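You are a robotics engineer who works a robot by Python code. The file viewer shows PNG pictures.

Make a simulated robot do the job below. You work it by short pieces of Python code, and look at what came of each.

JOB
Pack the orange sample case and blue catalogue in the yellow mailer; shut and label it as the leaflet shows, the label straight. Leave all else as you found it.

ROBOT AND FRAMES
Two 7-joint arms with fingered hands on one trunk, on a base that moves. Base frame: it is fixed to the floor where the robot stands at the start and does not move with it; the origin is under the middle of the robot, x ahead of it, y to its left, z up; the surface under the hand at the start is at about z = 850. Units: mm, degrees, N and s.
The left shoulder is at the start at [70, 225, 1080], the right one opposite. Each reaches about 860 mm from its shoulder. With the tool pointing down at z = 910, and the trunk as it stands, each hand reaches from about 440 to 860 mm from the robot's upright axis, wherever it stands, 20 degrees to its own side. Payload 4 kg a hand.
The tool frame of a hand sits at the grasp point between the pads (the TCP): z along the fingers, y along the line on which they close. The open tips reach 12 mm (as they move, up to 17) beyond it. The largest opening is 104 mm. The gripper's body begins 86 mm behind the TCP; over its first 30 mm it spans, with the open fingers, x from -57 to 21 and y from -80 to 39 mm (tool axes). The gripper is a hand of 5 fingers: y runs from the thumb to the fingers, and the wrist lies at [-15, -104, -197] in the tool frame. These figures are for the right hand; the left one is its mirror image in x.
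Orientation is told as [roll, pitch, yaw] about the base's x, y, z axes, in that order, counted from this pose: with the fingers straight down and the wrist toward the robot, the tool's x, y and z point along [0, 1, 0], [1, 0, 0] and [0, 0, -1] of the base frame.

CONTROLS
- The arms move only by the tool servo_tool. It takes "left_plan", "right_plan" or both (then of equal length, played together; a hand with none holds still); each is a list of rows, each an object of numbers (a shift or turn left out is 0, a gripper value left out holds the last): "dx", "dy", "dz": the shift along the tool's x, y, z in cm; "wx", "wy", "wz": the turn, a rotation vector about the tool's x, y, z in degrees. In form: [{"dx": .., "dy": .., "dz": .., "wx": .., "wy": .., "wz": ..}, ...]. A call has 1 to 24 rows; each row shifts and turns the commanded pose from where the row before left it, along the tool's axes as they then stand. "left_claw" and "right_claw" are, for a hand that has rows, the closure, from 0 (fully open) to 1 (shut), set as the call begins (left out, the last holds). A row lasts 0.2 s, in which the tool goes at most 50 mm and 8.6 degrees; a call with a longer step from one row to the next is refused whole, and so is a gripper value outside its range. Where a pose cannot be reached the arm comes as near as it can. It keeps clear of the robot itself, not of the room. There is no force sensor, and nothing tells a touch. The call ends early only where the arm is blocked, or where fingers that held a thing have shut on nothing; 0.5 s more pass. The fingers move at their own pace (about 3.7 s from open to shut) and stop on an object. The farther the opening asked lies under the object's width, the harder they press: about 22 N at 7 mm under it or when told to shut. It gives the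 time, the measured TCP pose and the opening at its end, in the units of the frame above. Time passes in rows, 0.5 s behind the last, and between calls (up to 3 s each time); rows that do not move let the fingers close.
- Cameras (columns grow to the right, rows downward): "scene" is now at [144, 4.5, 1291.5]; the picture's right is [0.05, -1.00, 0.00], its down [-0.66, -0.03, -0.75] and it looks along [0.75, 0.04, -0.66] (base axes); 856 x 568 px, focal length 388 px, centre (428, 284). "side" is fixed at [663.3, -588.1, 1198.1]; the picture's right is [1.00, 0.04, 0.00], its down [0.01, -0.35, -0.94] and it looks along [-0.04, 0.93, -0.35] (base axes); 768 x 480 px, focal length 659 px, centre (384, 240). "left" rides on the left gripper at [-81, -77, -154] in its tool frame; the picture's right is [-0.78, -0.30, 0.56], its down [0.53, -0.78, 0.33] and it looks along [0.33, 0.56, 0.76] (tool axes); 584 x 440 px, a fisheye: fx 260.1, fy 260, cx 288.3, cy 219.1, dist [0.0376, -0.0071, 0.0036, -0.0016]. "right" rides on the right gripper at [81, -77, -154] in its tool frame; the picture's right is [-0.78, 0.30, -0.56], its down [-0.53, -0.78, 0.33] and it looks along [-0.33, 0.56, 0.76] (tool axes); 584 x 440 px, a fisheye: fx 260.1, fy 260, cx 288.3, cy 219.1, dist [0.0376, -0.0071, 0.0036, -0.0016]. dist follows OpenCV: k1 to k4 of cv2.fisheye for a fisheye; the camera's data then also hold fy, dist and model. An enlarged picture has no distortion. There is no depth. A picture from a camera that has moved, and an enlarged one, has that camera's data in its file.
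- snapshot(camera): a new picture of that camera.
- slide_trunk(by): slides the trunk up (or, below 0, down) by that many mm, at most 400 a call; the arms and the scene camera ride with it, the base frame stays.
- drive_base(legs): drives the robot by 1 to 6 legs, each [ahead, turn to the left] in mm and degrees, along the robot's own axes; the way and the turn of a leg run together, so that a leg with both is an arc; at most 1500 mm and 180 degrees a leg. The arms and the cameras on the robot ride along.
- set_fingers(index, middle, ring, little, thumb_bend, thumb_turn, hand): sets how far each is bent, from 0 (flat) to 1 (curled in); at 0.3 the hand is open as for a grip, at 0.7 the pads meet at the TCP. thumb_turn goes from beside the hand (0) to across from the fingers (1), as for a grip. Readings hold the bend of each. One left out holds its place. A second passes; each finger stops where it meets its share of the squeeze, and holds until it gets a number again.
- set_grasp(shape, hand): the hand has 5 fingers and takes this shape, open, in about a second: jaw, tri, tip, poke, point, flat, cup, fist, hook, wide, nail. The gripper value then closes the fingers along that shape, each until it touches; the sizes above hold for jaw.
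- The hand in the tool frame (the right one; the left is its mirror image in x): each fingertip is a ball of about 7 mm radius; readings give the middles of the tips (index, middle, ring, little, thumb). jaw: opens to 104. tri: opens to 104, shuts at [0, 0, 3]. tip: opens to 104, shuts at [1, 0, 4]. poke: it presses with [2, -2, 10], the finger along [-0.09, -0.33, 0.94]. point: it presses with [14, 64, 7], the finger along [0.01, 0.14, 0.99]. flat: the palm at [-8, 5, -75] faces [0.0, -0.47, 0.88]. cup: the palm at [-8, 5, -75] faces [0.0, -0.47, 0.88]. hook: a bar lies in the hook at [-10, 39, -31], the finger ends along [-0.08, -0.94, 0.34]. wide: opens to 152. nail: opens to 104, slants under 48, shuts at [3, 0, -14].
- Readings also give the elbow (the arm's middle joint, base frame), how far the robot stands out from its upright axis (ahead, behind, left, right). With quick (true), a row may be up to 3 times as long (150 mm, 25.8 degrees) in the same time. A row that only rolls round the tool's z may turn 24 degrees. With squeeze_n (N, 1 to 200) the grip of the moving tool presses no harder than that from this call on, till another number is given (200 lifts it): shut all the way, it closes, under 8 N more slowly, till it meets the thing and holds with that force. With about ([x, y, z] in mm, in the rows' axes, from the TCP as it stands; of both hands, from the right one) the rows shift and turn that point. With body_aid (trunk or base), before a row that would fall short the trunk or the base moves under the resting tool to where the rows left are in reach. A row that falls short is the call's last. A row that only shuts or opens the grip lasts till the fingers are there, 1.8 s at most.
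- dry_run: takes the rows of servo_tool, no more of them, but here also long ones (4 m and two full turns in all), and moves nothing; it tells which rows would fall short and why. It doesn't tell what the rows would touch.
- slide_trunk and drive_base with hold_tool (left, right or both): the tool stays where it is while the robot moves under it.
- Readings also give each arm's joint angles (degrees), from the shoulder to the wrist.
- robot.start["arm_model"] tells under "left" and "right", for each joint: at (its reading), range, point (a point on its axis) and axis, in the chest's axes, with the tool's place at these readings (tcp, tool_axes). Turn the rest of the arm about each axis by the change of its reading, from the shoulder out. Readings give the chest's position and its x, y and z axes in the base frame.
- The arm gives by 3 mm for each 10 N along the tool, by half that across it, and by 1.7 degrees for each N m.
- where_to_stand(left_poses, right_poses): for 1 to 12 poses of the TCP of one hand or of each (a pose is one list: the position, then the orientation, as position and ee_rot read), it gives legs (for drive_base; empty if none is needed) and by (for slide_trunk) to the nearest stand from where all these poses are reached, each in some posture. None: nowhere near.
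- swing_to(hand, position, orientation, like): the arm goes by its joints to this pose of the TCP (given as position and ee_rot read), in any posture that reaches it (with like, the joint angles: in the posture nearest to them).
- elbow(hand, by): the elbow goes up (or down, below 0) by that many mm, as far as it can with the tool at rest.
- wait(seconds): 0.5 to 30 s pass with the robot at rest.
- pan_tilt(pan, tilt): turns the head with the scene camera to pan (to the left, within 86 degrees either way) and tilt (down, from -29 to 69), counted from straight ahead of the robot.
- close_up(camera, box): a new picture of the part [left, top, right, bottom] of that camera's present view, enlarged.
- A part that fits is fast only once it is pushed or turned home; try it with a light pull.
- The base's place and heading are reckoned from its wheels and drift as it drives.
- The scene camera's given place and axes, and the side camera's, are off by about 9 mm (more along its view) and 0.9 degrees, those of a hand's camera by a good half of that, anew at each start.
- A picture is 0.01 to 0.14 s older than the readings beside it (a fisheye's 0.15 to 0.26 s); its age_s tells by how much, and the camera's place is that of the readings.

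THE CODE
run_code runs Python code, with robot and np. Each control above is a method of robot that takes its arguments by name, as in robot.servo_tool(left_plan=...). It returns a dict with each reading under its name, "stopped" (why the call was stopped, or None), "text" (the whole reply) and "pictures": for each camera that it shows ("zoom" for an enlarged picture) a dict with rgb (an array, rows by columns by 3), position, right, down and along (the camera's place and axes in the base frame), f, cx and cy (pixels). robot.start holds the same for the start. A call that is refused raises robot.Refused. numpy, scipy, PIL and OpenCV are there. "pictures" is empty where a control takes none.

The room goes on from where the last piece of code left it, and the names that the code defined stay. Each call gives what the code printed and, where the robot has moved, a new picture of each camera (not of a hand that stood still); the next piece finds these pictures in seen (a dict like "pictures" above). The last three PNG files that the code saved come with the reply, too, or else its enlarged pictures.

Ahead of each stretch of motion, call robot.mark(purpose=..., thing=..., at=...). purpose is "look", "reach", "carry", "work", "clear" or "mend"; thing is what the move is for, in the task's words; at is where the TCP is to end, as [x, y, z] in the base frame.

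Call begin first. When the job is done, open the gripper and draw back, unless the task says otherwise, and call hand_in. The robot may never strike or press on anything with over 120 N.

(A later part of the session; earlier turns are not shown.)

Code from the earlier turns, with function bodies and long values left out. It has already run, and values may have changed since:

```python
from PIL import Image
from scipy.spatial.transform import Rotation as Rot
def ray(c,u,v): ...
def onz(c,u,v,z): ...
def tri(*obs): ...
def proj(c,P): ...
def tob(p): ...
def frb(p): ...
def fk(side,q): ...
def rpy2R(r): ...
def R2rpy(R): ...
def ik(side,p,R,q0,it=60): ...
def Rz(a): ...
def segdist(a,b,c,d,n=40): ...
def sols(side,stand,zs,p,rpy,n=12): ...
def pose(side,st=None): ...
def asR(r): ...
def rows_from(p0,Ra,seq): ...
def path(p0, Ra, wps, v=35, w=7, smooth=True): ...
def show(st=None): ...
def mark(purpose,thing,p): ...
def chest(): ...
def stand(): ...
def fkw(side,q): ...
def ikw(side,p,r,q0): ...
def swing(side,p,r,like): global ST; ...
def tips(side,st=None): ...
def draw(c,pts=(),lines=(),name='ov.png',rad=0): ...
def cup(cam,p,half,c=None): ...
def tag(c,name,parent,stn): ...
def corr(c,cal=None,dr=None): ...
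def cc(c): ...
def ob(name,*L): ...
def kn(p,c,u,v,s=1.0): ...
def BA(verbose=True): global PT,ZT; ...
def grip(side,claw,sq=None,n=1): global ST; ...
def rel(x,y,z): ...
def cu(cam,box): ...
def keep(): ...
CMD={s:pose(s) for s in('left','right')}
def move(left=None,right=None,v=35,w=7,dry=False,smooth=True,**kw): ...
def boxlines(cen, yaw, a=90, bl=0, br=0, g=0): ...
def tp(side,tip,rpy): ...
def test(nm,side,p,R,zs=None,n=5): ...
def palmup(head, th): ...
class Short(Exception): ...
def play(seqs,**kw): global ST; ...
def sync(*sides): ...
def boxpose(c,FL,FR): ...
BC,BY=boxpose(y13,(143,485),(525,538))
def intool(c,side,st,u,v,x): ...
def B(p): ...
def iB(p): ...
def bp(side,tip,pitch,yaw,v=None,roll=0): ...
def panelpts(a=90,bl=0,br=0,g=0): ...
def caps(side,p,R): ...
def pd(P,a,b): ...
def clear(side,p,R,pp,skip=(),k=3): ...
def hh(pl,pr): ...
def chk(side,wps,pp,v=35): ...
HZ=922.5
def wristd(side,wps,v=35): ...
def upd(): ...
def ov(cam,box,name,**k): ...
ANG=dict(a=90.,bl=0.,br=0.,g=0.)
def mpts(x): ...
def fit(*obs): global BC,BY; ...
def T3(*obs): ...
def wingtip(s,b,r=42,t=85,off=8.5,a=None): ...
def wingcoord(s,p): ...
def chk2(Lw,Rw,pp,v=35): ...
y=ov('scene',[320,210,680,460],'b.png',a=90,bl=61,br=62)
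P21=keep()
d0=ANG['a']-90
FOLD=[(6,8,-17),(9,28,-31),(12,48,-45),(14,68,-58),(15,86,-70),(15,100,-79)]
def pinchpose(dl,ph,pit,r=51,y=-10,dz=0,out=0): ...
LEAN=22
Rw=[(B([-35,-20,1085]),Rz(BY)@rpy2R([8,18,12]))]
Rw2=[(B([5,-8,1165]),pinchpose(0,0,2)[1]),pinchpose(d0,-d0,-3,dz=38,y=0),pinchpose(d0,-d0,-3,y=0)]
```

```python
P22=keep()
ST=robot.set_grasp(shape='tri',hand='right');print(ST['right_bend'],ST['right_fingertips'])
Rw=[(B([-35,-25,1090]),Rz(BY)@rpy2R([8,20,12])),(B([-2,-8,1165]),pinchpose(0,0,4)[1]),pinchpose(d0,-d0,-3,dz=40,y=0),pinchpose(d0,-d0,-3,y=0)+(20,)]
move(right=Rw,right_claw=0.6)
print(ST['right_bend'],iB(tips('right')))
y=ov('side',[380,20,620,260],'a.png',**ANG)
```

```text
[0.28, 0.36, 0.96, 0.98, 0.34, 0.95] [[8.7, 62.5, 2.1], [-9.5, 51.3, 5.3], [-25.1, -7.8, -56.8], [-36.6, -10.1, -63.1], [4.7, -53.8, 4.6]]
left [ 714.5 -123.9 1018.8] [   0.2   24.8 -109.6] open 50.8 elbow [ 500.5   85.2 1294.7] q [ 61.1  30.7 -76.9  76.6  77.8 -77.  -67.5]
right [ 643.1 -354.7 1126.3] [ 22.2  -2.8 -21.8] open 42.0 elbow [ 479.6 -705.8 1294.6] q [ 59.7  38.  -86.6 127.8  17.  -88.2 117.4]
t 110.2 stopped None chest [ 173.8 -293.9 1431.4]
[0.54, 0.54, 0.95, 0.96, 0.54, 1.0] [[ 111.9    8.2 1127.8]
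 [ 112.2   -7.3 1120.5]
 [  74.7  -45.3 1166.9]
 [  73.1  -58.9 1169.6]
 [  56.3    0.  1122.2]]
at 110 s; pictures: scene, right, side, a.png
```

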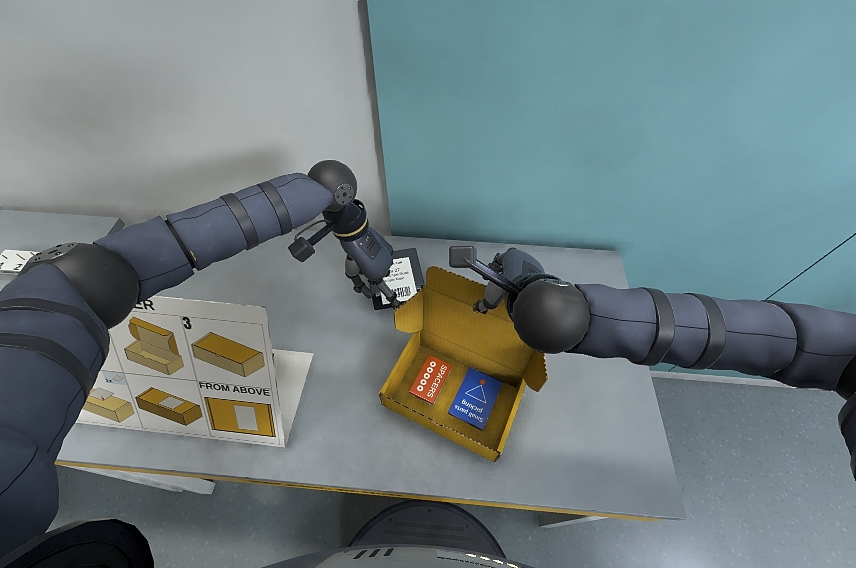

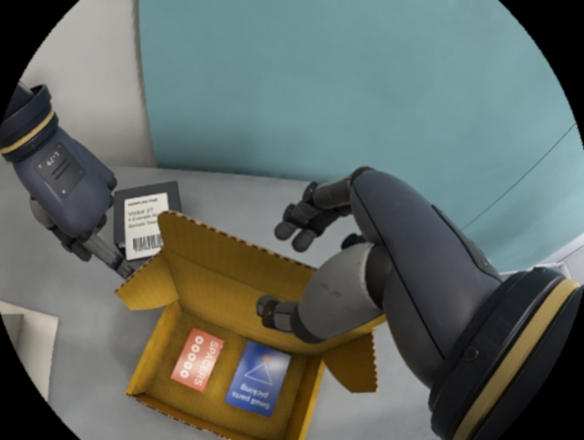

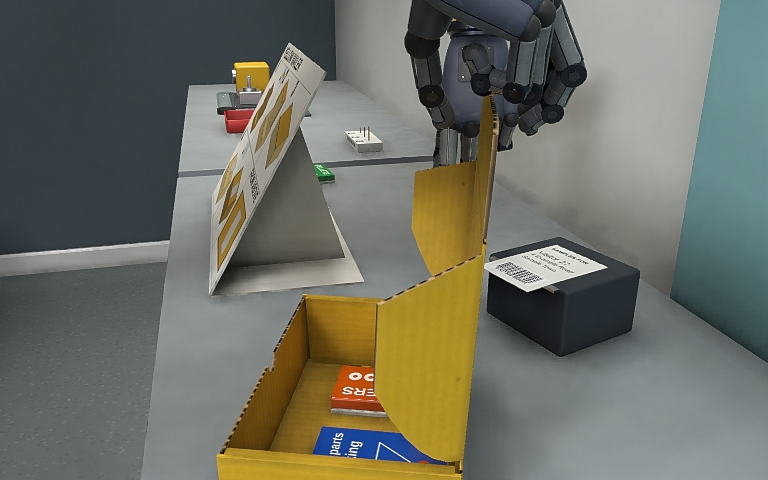

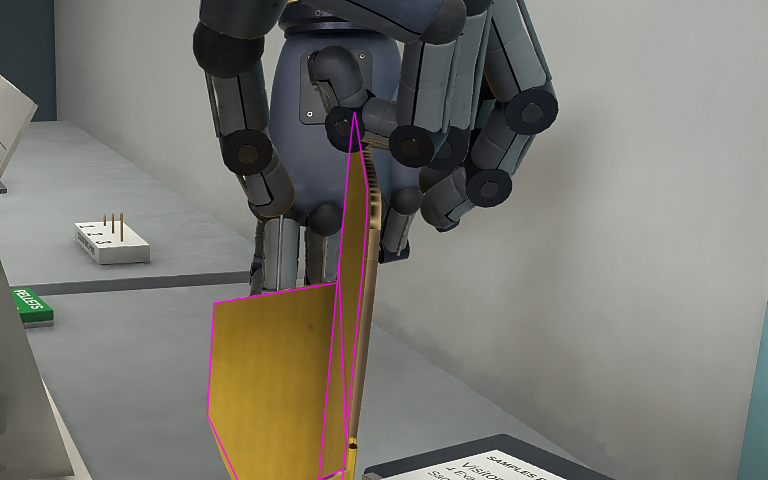

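```python
P23=keep()
mark('work','yellow mailer front flap',pinchpose(*FOLD[-1],y=0)[0])
grip('right',1.0,15)
move(right=[pinchpose(*f,y=0) for f in FOLD[:2]],w=6)
print(ST['right_fingertips'],pose('right')[0]-CMD['right'][0])
y=ov('side',[200,20,660,480],'a.png',a=99,g=37,bl=61,br=62)
```

```text
open 0.1 [0.7, 0.7, 0.98, 0.99, 0.7, 1.0] [[9.0, 6.4, 4.2], [-8.6, 4.8, 4.2], [-25.3, -7.2, -59.7], [-35.7, -7.3, -66.2], [0.4, -7.2, 2.4]] None
left [ 713.  -122.3 1020.2] [   0.3   24.9 -109.7] open 50.8 elbow [ 500.5   85.2 1294.7] q [ 61.1  30.7 -76.9  76.7  77.9 -77.  -67.5]
right [ 631.8 -351.2 1124.7] [ 22.8 -31.2 -22.4] open 0.1 elbow [ 480.4 -672.3 1257.4] q [  55.    30.9 -103.3  127.2  -22.7 -103.   120. ]
t 113.9 stopped None chest [ 172.  -292.4 1431. ]
Traceback (most recent call last):
  File "code63", line 4, in <module>
    move(right=[pinchpose(*f,y=0) for f in FOLD[:2]],w=6)
    ~~~~^^^^^^^^^^^^^^^^^^^^^^^^^^^^^^^^^^^^^^^^^^^^^^^^^
  File "code31", line 20, in move
    play({s:x[1](n) for s,x in pl.items()},**kw)
    ~~~~^^^^^^^^^^^^^^^^^^^^^^^^^^^^^^^^^^^^^^^^
  File "code38", line 14, in play
    show();raise Short(ST['text'])
           ^^^^^^^^^^^^^^^^^^^^^^^
Short: t: 113.9
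left_position: [718.7, 82.7, 1020.2]
left_ee_rot: [0.3, 24.9, -93.4]
left_opening: 50.8
left_shape: fingers
left_bend: [0.0, 1.0, 1.0, 1.0, 0.99, 0.87]
left_fingertips: [[-11.6, 96.0, -24.7], [9.1, -6.6, -57.4], [24.7, -10.6, -62.9], [36.4, -10.6, -68.2], [-17.9, 31.0, -27.1]]
left_joint angles: [61.1, 30.7, -76.9, 76.7, 77.9, -77.0, -67.5]
left_elbow: [456.5, 222.3, 1294.7]
right_position: [705.0, -159.7, 1124.7]
right_ee_rot: [22.8, -31.2, -6.1]
right_opening: 0.1
right_shape: tri
right_bend: [0.67, 0.7, 1.0, 1.0, 0.7, 1.0]
right_fingertips: [[8.8, 8.2, 5.7], [-8.6, 4.8, 4.2], [-24.8, -5.2, -64.5], [-37.4, -5.5, -70.7], [1.0, -6.4, 1.6]]
right_joint angles: [55.0, 30.9, -103.3, 127.2, -22.7, -103.0, 120.0]
right_elbow: [649.8, -510.4, 1257.4]
right joints allow a turn about the tool's z of: [70.0, -130.0]
trunk travel left (down, up): [-926.0, 14.0]
robot x, y, heading: [246.7, -230.8, 16.6]
stands out: [613.0, 270.0, 452.0, 446.0]
chest position: [247.2, -232.4, 1431.0]
chest axes: [[0.9583, 0.2858, 0.0014], [-0.2858, 0.9583, 0.0], [-0.0014, -0.0004, 1.0]]
head pan, tilt: [4.1, 55.0]
at 114 s; pictures: scene, right, side
```

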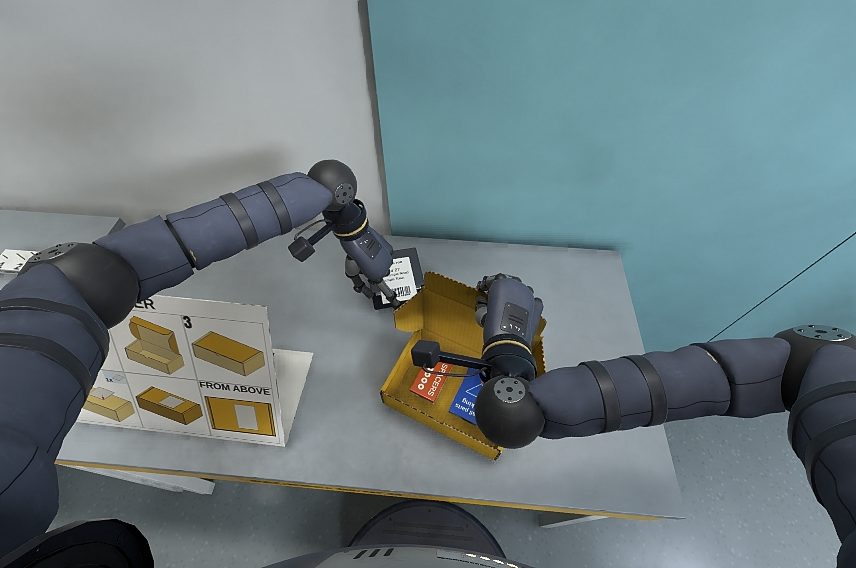

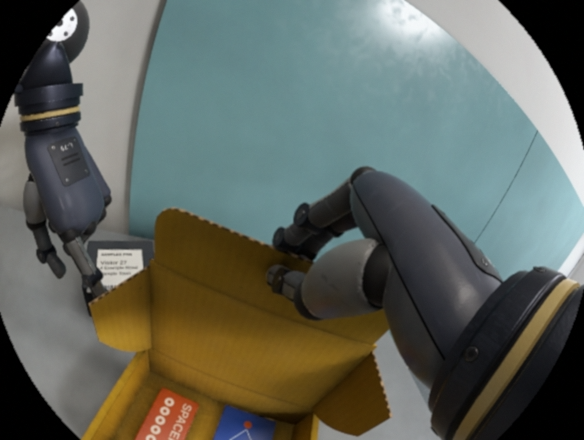

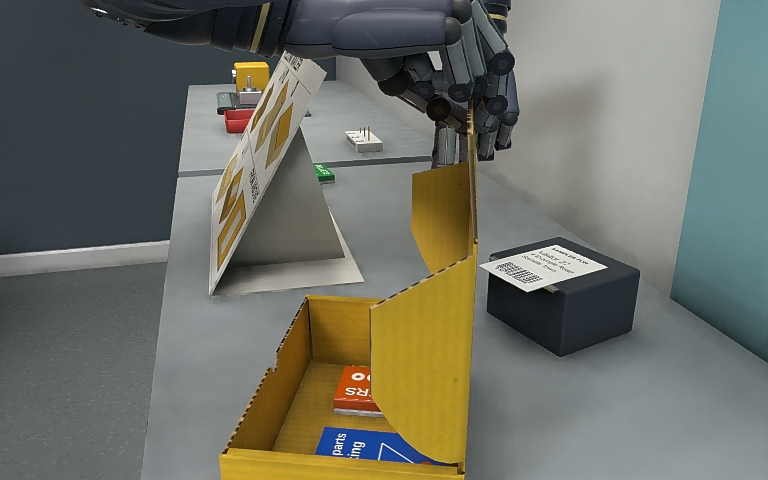

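```python
P24=keep()
print(pinchpose(*FOLD[1],y=0)[0],iB(tips('right')))
sync('right')
y=cu('side',[380,20,620,270]);y2_=cu('right',[140,190,400,440]);
draw(cc(y),pts=tips('right'),lines=boxlines(BC,BY,a=90,g=5,bl=61,br=62),name='a.png');Image.fromarray(y['rgb']).save('b.png');Image.fromarray(y2_['rgb']).save('c.png')
```

```text
[ 633.6 -350.9 1117.5] [[  80.2    8.  1127.4]
 [  79.9   -8.6 1121. ]
 [  41.4  -49.8 1164.6]
 [  40.5  -63.8 1165.2]
 [  67.2   -0.7 1120.5]]
right cmd [ 633.7 -351.1 1118.4] was [ 631.8 -351.2 1124.7] meas [ 631.8 -351.2 1124.7]
at 114 s; pictures: scene, side, a.png, b.png, c.png
```

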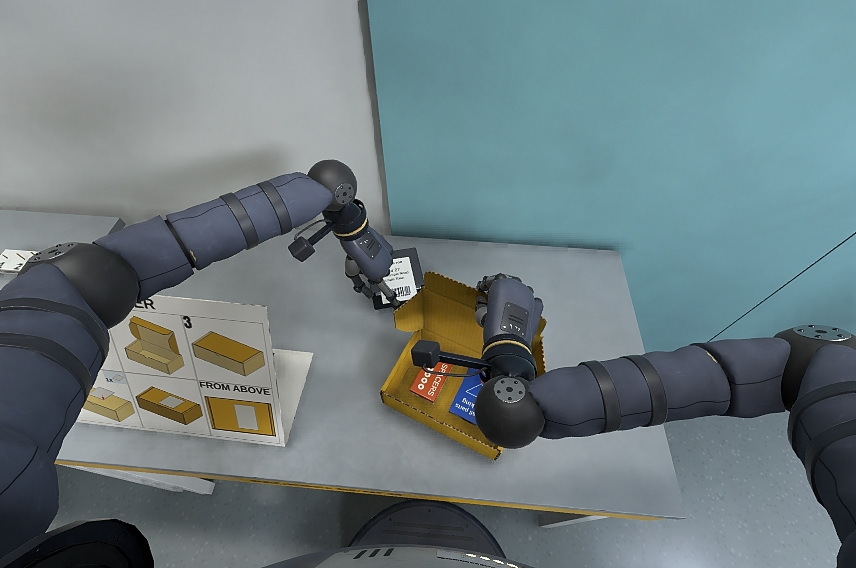

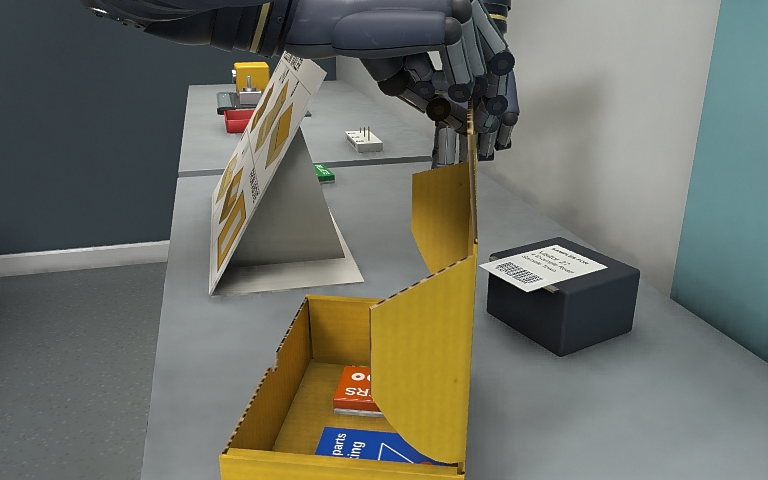

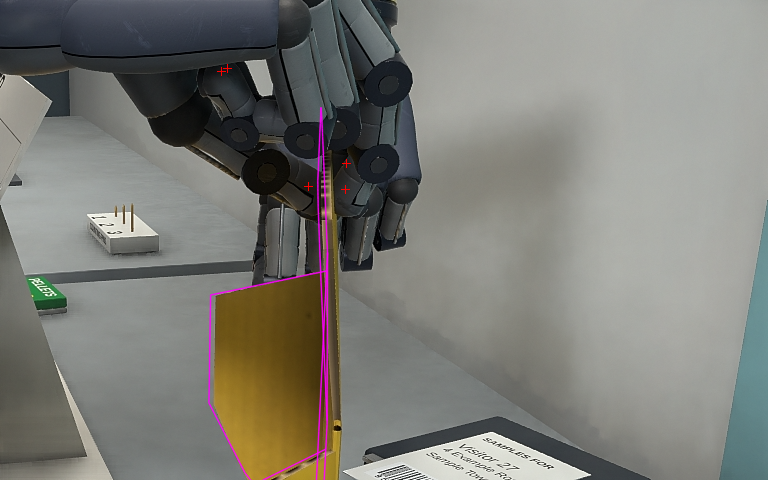

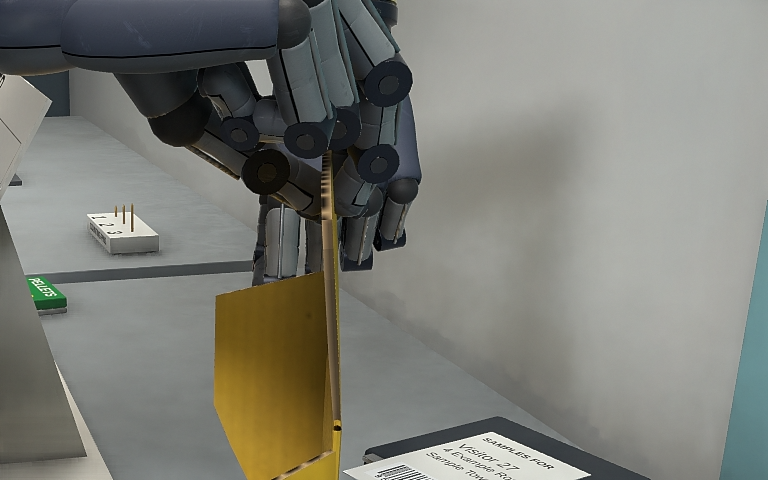

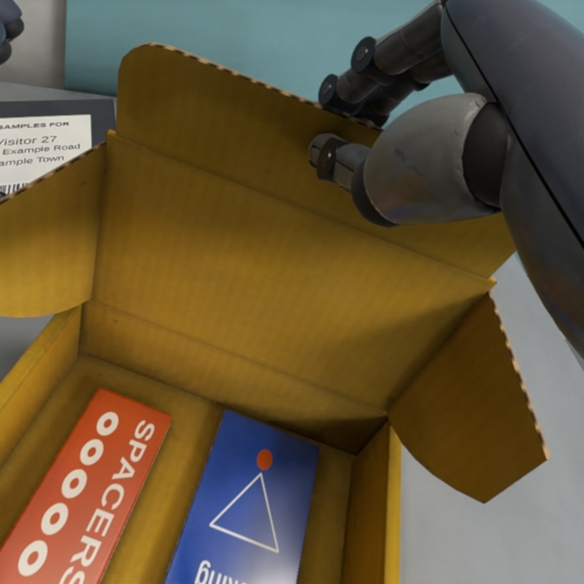

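```python
TOL=7
def play(seqs,tol=9,**kw):
    global ST
    rows={s:rows_from(*CMD[s],q) for s,q in seqs.items()};n=len(next(iter(rows.values())))
    idx=np.unique(np.linspace(0,n-1,min(n,24)).round().astype(int))
    t=robot.dry_run(**{s+'_plan':rows_from(*CMD[s],[q[i] for i in idx]) for s,q in seqs.items()})['text']
    if 'every row is in reach' not in t.split('\n')[0]: raise Short('dry: '+t[:400])
    k=int(np.ceil(n/24));cuts=np.linspace(0,n,k+1).round().astype(int)
    for a,b in zip(cuts[:-1],cuts[1:]):
        ST=robot.servo_tool(**{s+'_plan':r[a:b] for s,r in rows.items()},**kw)
        err={s:pose(s)[0]-seqs[s][b-1][0] for s in seqs}
        for s in seqs:CMD[s]=seqs[s][b-1]
        if ST['stopped'] or any(np.linalg.norm(e)>tol for e in err.values()):
            show();sync(*seqs);raise Short(str((ST['stopped'],err)))
    show()
move(right=[pinchpose(9,30,-53,y=0)],w=5,squeeze_n=22,tol=12)
print(ST['right_fingertips'],pose('right')[0]-CMD['right'][0],iB(tips('right')))
y=cu('side',[340,20,620,300])
```

```text
left [ 714.6 -122.  1018.8] [   0.4   24.6 -109.6] open 50.8 elbow [ 500.5   85.2 1294.7] q [ 61.1  30.7 -76.9  76.7  77.9 -77.  -67.5]
right [ 629.8 -347.2 1118. ] [ 21.5 -52.3 -21.2] open 0.1 elbow [ 446.  -655.4 1208.2] q [  43.2   28.3 -104.6  117.2  -53.6 -103.6  112. ]
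t 115.3 stopped None chest [ 172.8 -292.1 1431.3]
[[11.7, 7.1, 5.3], [-9.1, 5.7, 4.9], [-24.9, -4.2, -64.3], [-37.4, -5.5, -70.7], [2.2, -5.7, 2.3]] [-1.6  2.7  2.2] [[  73.5   13.5 1123.2]
 [  78.5   -5.9 1117.7]
 [  26.6  -46.6 1145.7]
 [  24.8  -60.5 1145.5]
 [  66.3    3.5 1112.7]]
at 115 s; pictures: scene, right, side, 179_zoom.png
```

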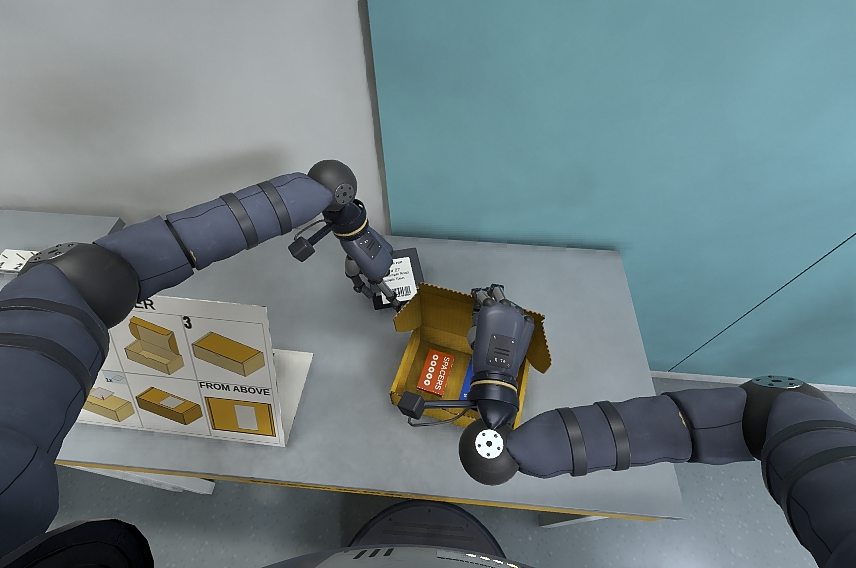

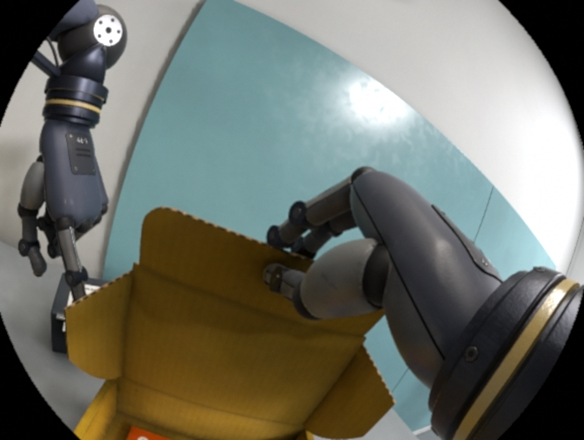

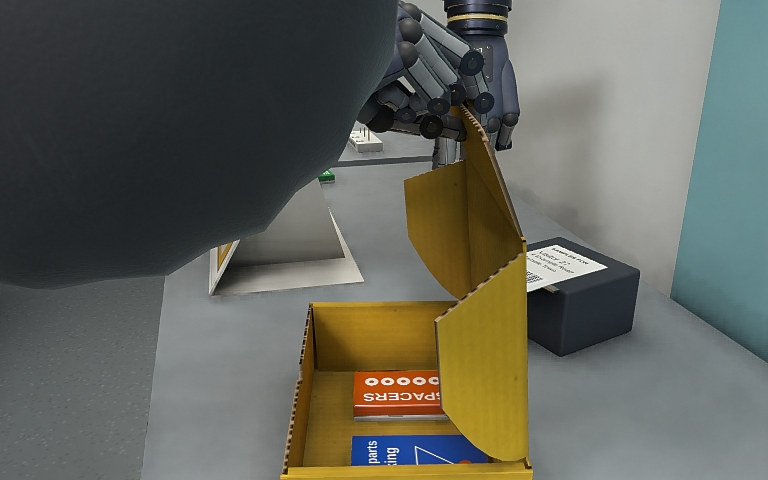

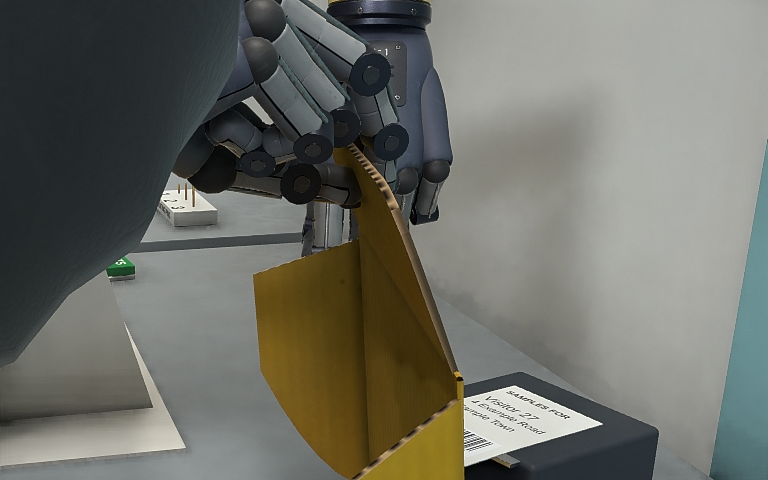

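```python
P25=keep()
ys=cu('scene',[360,240,600,400]);yd=cu('side',[260,100,600,480]);yr=cu('right',[50,200,290,440])
```

```text
at 115 s; pictures: 181_zoom.png, 182_zoom.png, 183_zoom.png
```

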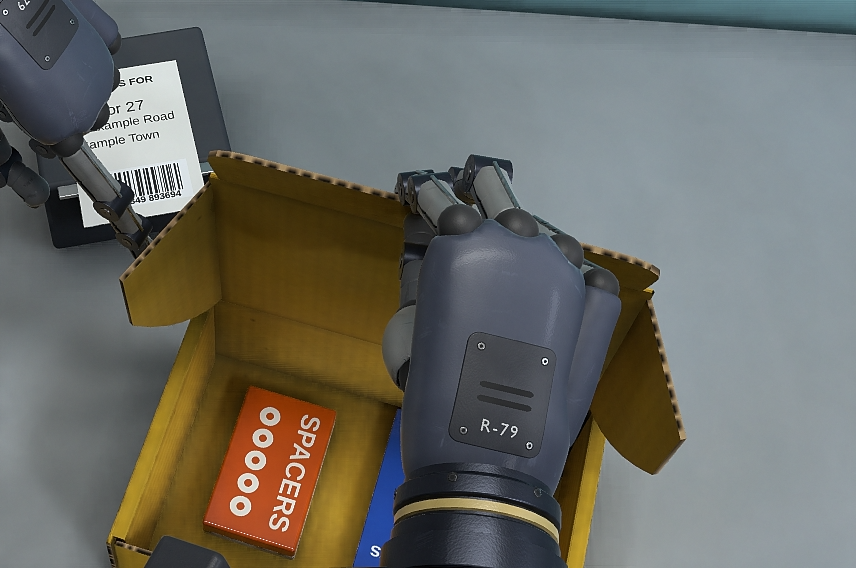

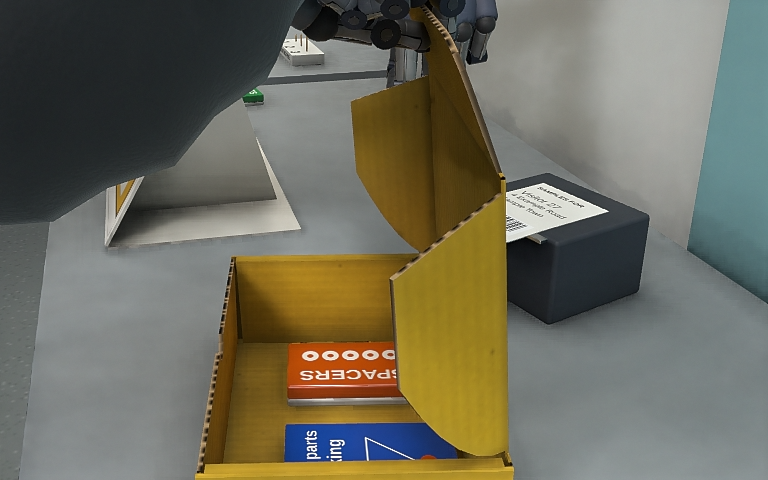

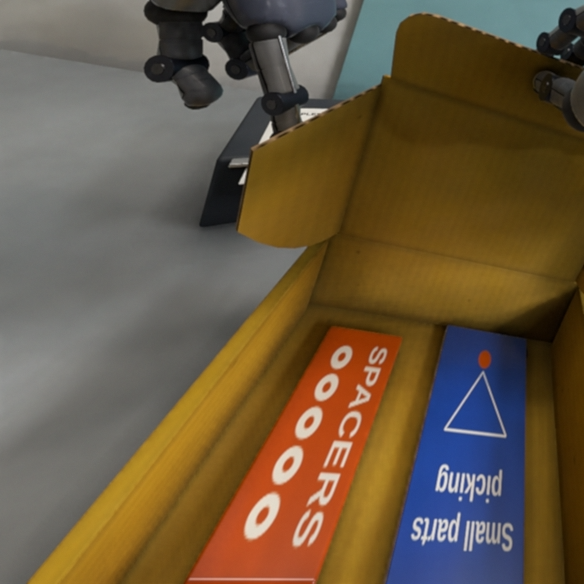

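```python
BYo=BY;ANG.update(g=20)
fit((ys,dict(FL=(107,540),lidL=(210,174),lidR=(653,292),wLt=(121,280),wRt=(683,439),fL=(228,152))),(yd,dict(FL=(232,257),FR=(196,473),BR=(513,467),lidR=(503,176),wRt=(392,279),wLt=(352,101))),(yr,dict(lidL=(383,76),wLt=(252,148),fL=(432,14))))
def flapcoord(p):
    a=np.radians(ANG['a']);e=np.array([-np.cos(a),0,np.sin(a)]);n=np.array([-np.sin(a),0,-np.cos(a)]);g=np.radians(ANG['g'])
    q=iB(p)-[76,0,HZ]-149*e;return np.stack([q@(e*np.cos(g)+n*np.sin(g)),q[...,1],q@(e*np.sin(g)-n*np.cos(g))],-1)
print(flapcoord(tips('right')));print(iB(CMD['right'][0]+CMD['right'][1]@[0,0,3.5]));print(wingcoord(1,tips('left')[0]))
for a in(95,100,105):print(a,clear('left',*pose('left'),panelpts(a=a,bl=ANG['bl'],br=62,g=60)))
draw(cc(y),lines=boxlines(BC,BY,**ANG),name='a.png')
```

```text
box [ 588.9 -335.6] -13.12 {'a': 85.1, 'bl': 61.4, 'br': 60.1, 'g': 17.7}
[('FL', 0.5), ('lidL', 0.6), ('lidR', 0.6), ('wLt', 0.2), ('wRt', 0.7), ('fL', 4.3), ('FL', 0.7), ('FR', 0.7), ('BR', 0.7), ('lidR', 0.7), ('wRt', 0.8), ('wLt', 0.6), ('lidL', 0.8), ('wLt', 0.7), ('fL', 2.6)]
[[ 53.7  10.    7. ]
 [ 47.8 -10.    6.8]
 [ 95.8 -42.3 -35.5]
 [ 97.1 -55.8 -39.1]
 [ 47.3   1.2  -5. ]]
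[  47.3   -3.4 1113.8]
[32.3 80.6 21.7]
95 [(9.6, 'tip', 'wl'), (15.2, 'idx', 'wl'), (40.2, 'tip', 'lid')]
100 [(6.6, 'tip', 'wl'), (11.3, 'idx', 'wl'), (44.8, 'tip', 'lid')]
105 [(3.6, 'tip', 'wl'), (7.7, 'idx', 'wl'), (41.3, 'mid', 'wl')]
at 115 s; pictures: a.png
```

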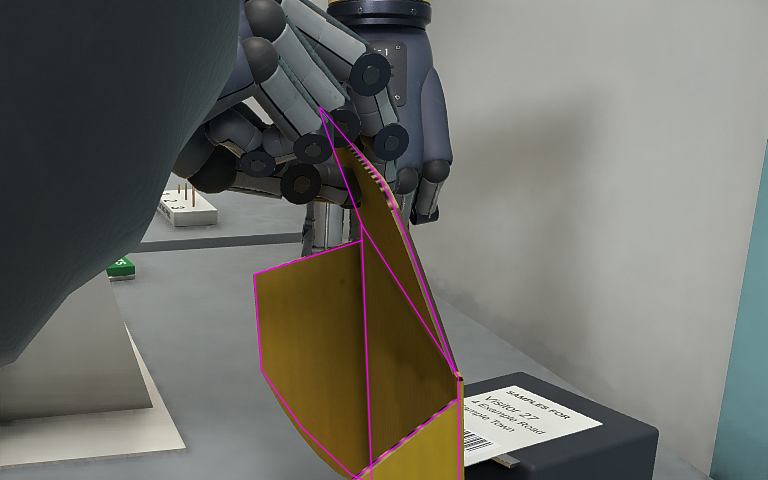

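```python
ph0=90-ANG['a']+ANG['g']
E=Rot.from_matrix((Rz(BY)@rpy2R([0,-ph0,0])).T@CMD['right'][1]).as_euler('YZX',degrees=True);print(ph0,E)
def pinch2(dl,ph,D,lean,r=48.5,y=-3,out=0,z=0):
    d=np.radians(dl);f=np.radians(ph);r=r+out;p=np.array([76+149*np.sin(d)-r*np.sin(f),y,HZ+149*np.cos(d)+r*np.cos(f)])
    R=Rz(BY)@rpy2R([0,-ph,0])@Rot.from_euler('YZX',[lean,z,D],degrees=True).as_matrix()
    return B(p)-R@[0,0,3.5],R
sg=np.sign(E[2])
F2=[pinch2(1,40,sg*14,E[0],z=E[1]*.7)+(7,),pinch2(6,57,sg*0,E[0],z=E[1]*.4)+(8,),pinch2(9,73,-sg*10,E[0])+(8,)]
F3=[pinch2(11,89,-sg*17,E[0])+(8,),pinch2(12,103,-sg*22,E[0])+(8,)]
print([R2rpy(f[1]) for f in F2+F3])
move(right=F2+F3,dry=True)
mark('work','yellow mailer front flap',F3[-1][0])
move(right=F2,w=5,squeeze_n=14,tol=12)
print(ST['right_fingertips'],pose('right')[0]-CMD['right'][0])
y=ov('side',[260,80,620,480],'a.png',a=99,g=82,bl=61,br=60)
```

```text
22.664387216313465 [ 15.6  -3.2 -30.9]
[array([ 17.9, -54.1, -15.8]), array([ 13.6, -57.3, -10.8]), array([ 10. , -63.2,  -7.2]), array([  0.9, -72. ,   1.6]), array([-20.2, -79.9,  22. ])]
8 rows every row is in reach
right fingertips at the last pose, as now bent (base frame): [[718.0, -144.0, 1063.0], [725.0, -164.0, 1063.0], [663.0, -202.0, 1066.0], [661.0, -215.0, 1066.0], [716.0, -155.0, 1051.0]]
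left [ 714.3 -122.1 1019.1] [   0.3   24.8 -109.7] open 51.6 elbow [ 502.1   85.3 1293.8] q [ 61.1  30.7 -76.9  76.7  77.8 -77.  -67.4]
right [ 634.5 -350.4 1089.5] [  9.2 -63.4  -6.2] open 0.1 elbow [ 434.1 -659.1 1198.1] q [  40.2   28.9 -107.3  106.7  -66.1  -97.8  112.4]
t 116.5 stopped None chest [ 172.3 -291.8 1431.6]
[[9.8, 5.7, 4.4], [-9.0, 4.7, 4.1], [-24.9, -4.2, -64.3], [-37.4, -5.5, -70.7], [2.4, -6.5, 3.0]] [-2.2  0.4  4.1]
at 116 s; pictures: scene, right, side, a.png
```

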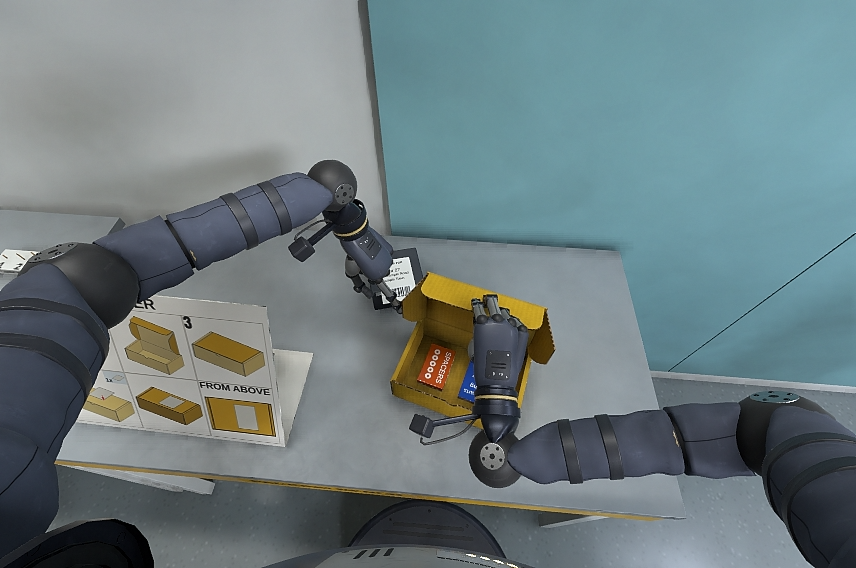

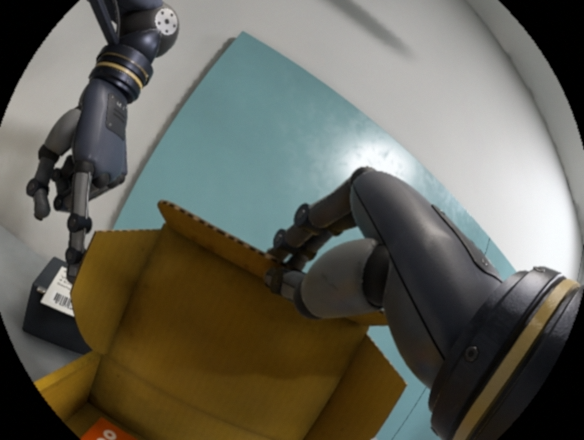

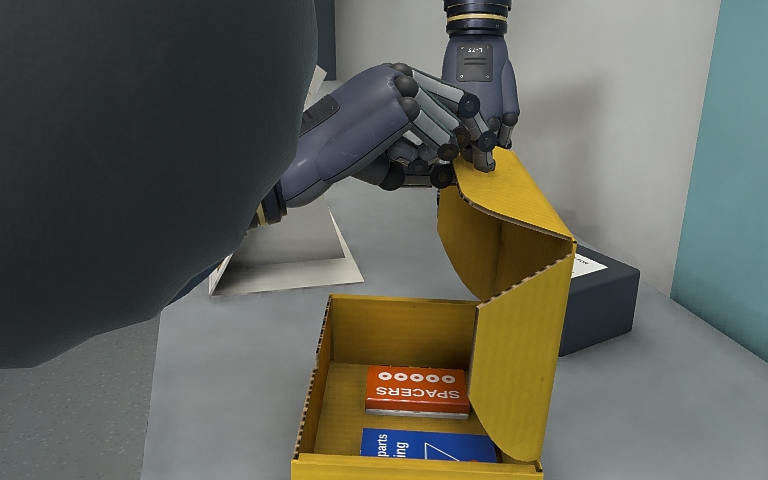

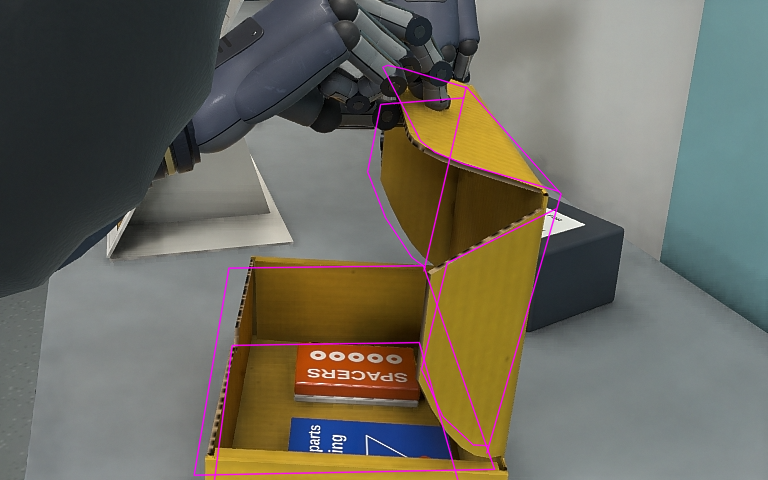

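```python
P26=keep()
ys=cu('scene',[360,250,600,410])
c=cc(y)
print([tob(onz(c,*p,921)) for p in[(252,257),(206,458),(507,469)]])
```

```text
[array([ 562.3, -186.6,  921. ]), array([ 494.3, -422.1,  921. ]), array([ 644.2, -470.3,  921. ])]
at 116 s; pictures: 189_zoom.png
```

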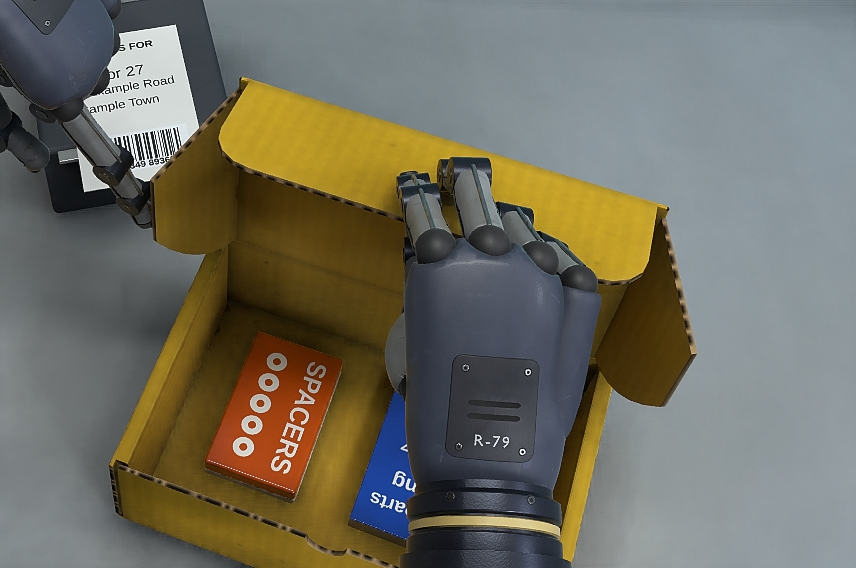

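```python
print('FL',T3((ys,109,464),(y,252,257)),'lidR',T3((ys,668,207),(y,546,192)),'wRt',T3((ys,694,355),(y,429,271)))
ANG.update(g=75,a=95)
fit((ys,dict(FL=(109,464),lidL=(241,77),lidR=(668,207),wLt=(152,182),wRt=(694,355),fL=(243,168),fR=(606,283))),(y,dict(FL=(252,257),FR=(206,458),BR=(507,469),lidR=(546,192),wRt=(429,271))))
print(flapcoord(tips('right')));print(iB(CMD['right'][0]+CMD['right'][1]@[0,0,3.5]));print(wingcoord(1,tips('left')[0]))
print(clear('left',*pose('left'),panelpts(**ANG)))
```

```text
FL (array([ 559.9, -200.5,  927.7]), [0.1, 0.1]) lidR (array([ 652.5, -464.4, 1071.8]), [0.1, 0.1]) wRt (array([ 590.5, -477.2, 1045.1]), [0.7, 0.7])
box [ 601.7 -337.2] -16.33 {'a': 93.1, 'bl': 65.6, 'br': 60.1, 'g': 75.0}
[('FL', 1.9), ('lidL', 0.3), ('lidR', 0.6), ('wLt', 0.9), ('wRt', 1.0), ('fL', 2.3), ('fR', 2.2), ('FL', 5.9), ('FR', 4.3), ('BR', 1.7), ('lidR', 0.7), ('wRt', 0.4)]
[[ 50.4   7.7   6.7]
 [ 44.8 -10.3   6.4]
 [105.  -47.4   8.9]
 [107.2 -61.4   9. ]
 [ 51.1  -0.7  -4.9]]
[  40.4   -2.1 1083.8]
[60.5 76.2  9.6]
[(5.6, 'tip', 'wl'), (11.8, 'idx', 'wl'), (49.8, 'mid', 'wl')]
at 116 s; pictures: none, as the robot has not moved
```

```python
def pinch3(x,z,ph,D,y=-2.5):
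    R=Rz(BY)@rpy2R([0,-ph,0])@Rot.from_euler('YZX',[LN,0,D],degrees=True).as_matrix()
    return B([x,y,z])-R@[0,0,3.5],R
E=Rot.from_matrix((Rz(BY)@rpy2R([0,-72,0])).T@CMD['right'][1]).as_euler('YZX',degrees=True);print(E);LN=E[0]
move(right=[pinch3(50,1068,88,20)+(7,)],left=[(CMD['left'][0]+Rz(BY)@[8,22,0],None)],w=5,tol=12)
print(ST['right_fingertips'],pose('right')[0]-CMD['right'][0])
y=ov('side',[260,80,620,480],'a.png',a=98,g=96,bl=61,br=60);ys=ov('scene',[360,250,600,410],'b.png',a=98,g=96,bl=61,br=60)
```

```text
[18.6 -1.2  9.3]
left [ 726.3 -103.9 1020.7] [   0.3   24.6 -109.7] open 50.9 elbow [ 499.6   88.1 1295.9] q [ 61.5  31.2 -76.1  73.5  78.9 -77.3 -71.3]
right [ 644.1 -352.1 1073.3] [  1.5 -68.6   1.3] open 0.1 elbow [ 432.4 -649.8 1191.5] q [  39.6   27.3 -108.5   99.1  -70.8  -97.9  114.4]
t 118.2 stopped None chest [ 172.6 -291.8 1431.6]
[[7.7, 4.9, 3.8], [-9.5, 6.4, 3.0], [-24.9, -4.2, -64.3], [-37.4, -5.5, -70.7], [0.8, -9.4, 3.2]] [-1.6  1.7  4. ]
at 118 s; pictures: scene, right, left, side, a.png, b.png
```

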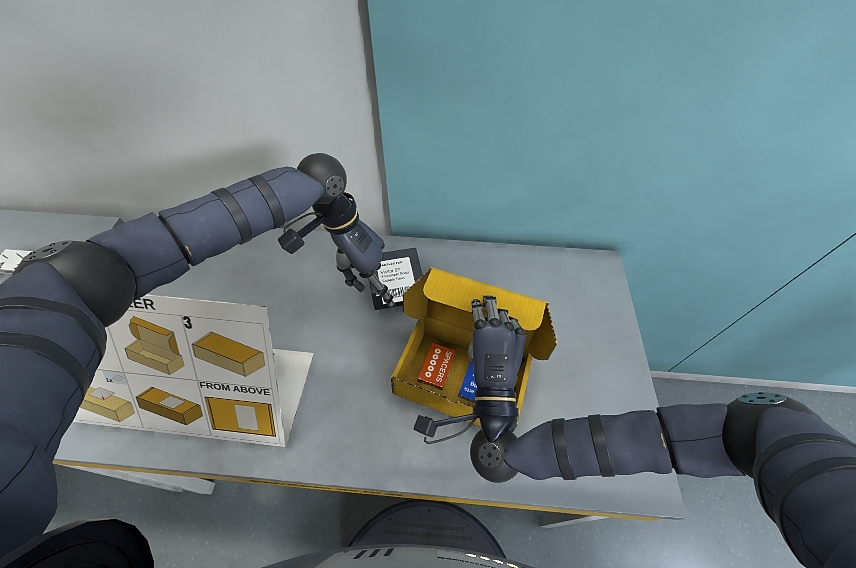

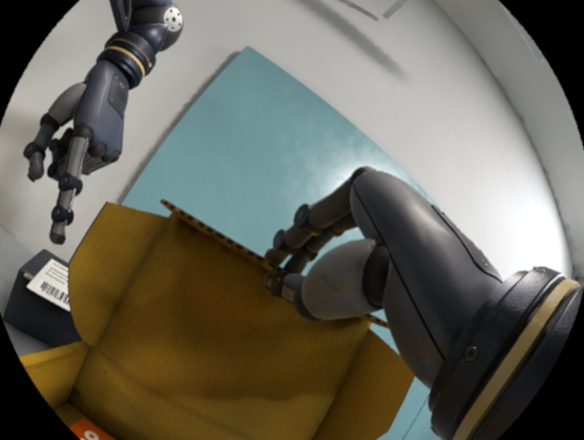

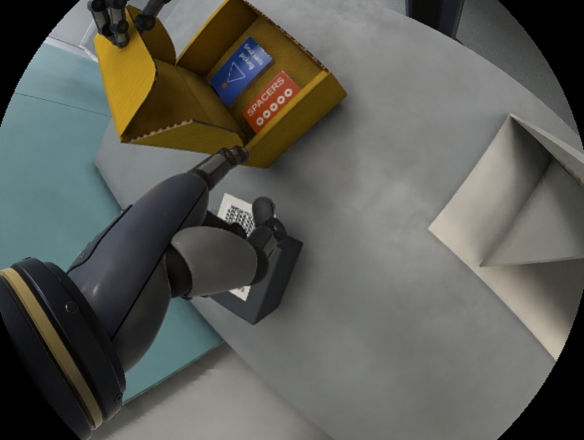

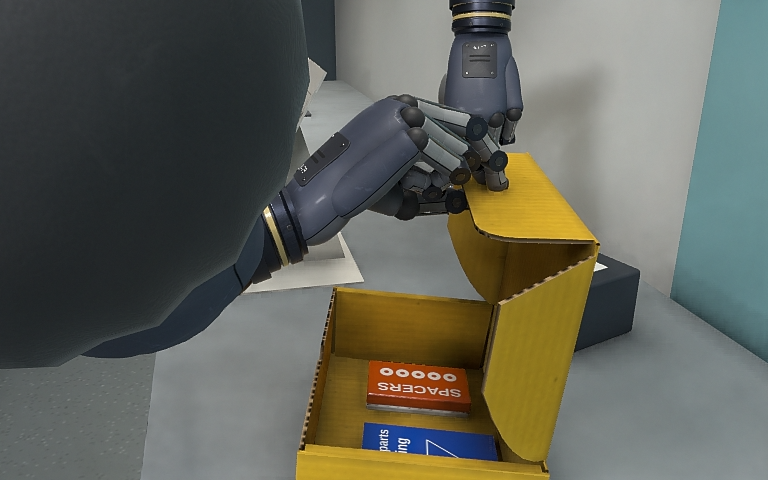

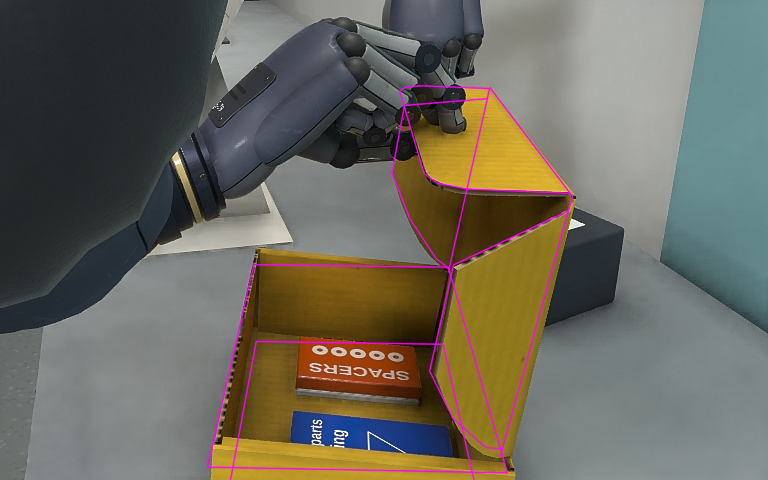

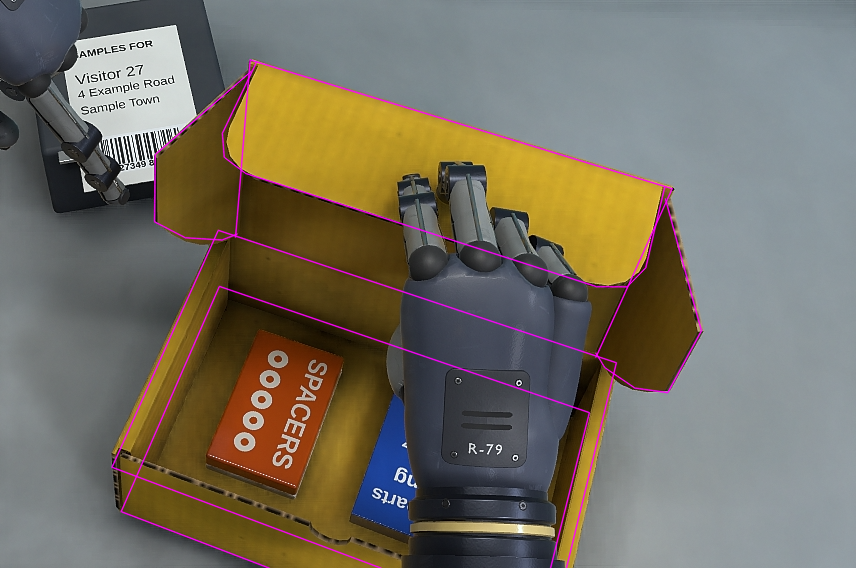

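```python
P27=keep()
move(right=[pinch3(47,1053,106,30)+(7,)],w=5,tol=12)
print(ST['right_fingertips'],pose('right')[0]-CMD['right'][0])
ya=cu('side',[260,80,620,480]);draw(cc(ya),lines=boxlines(BC,BY,a=97,g=112,bl=61,br=60),name='a.png')
w=pinch3(37,1092,64,2)+(10,)
mark('clear','yellow mailer front flap',w[0])
move(right=[pinch3(36,1074,86,18)+(10,),w],w=5,tol=12)
grip('right',0.62)
y=ov('side',[260,80,620,480],'b.png',a=91,g=56,bl=61,br=60)
```

```text
left [ 725.8 -104.1 1020.9] [   0.3   24.8 -109.7] open 50.9 elbow [ 499.6   87.4 1294.8] q [ 61.5  31.2 -76.1  73.5  78.9 -77.4 -71.3]
right [ 641.6 -352.1 1062.3] [-20.3 -75.7  21.5] open 0.1 elbow [ 423.6 -635.6 1177.5] q [  36.4   24.5 -108.3   89.8  -79.4  -99.6  113.7]
t 119.2 stopped None chest [ 171.3 -293.6 1428.9]
[[8.8, 6.3, 5.1], [-9.4, 6.7, 4.4], [-24.9, -4.2, -64.3], [-37.4, -5.5, -70.7], [0.1, -9.3, 2.0]] [-1.1  0.7  8.4]
left [ 726.4 -103.4 1020.8] [   0.2   24.8 -109.7] open 50.9 elbow [ 499.6   87.4 1294.8] q [ 61.6  31.2 -76.1  73.6  78.9 -77.4 -71.2]
right [ 631.9 -351.  1094.3] [ 16.3 -62.1 -13.7] open 0.1 elbow [ 417.8 -661.5 1186.7] q [  36.3   29.4 -102.3  108.2  -67.6  -96.6  112.4]
t 120.8 stopped None chest [ 173.1 -292.4 1429.1]
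open 39.7 [0.55, 0.55, 0.95, 0.97, 0.55, 1.0] [[8.2, 27.2, 3.9], [-8.7, 27.3, 4.3], [-25.0, -5.9, -55.6], [-35.8, -7.4, -62.0], [-1.3, -26.1, 3.2]] None
at 122 s; pictures: scene, right, side, a.png, b.png
```

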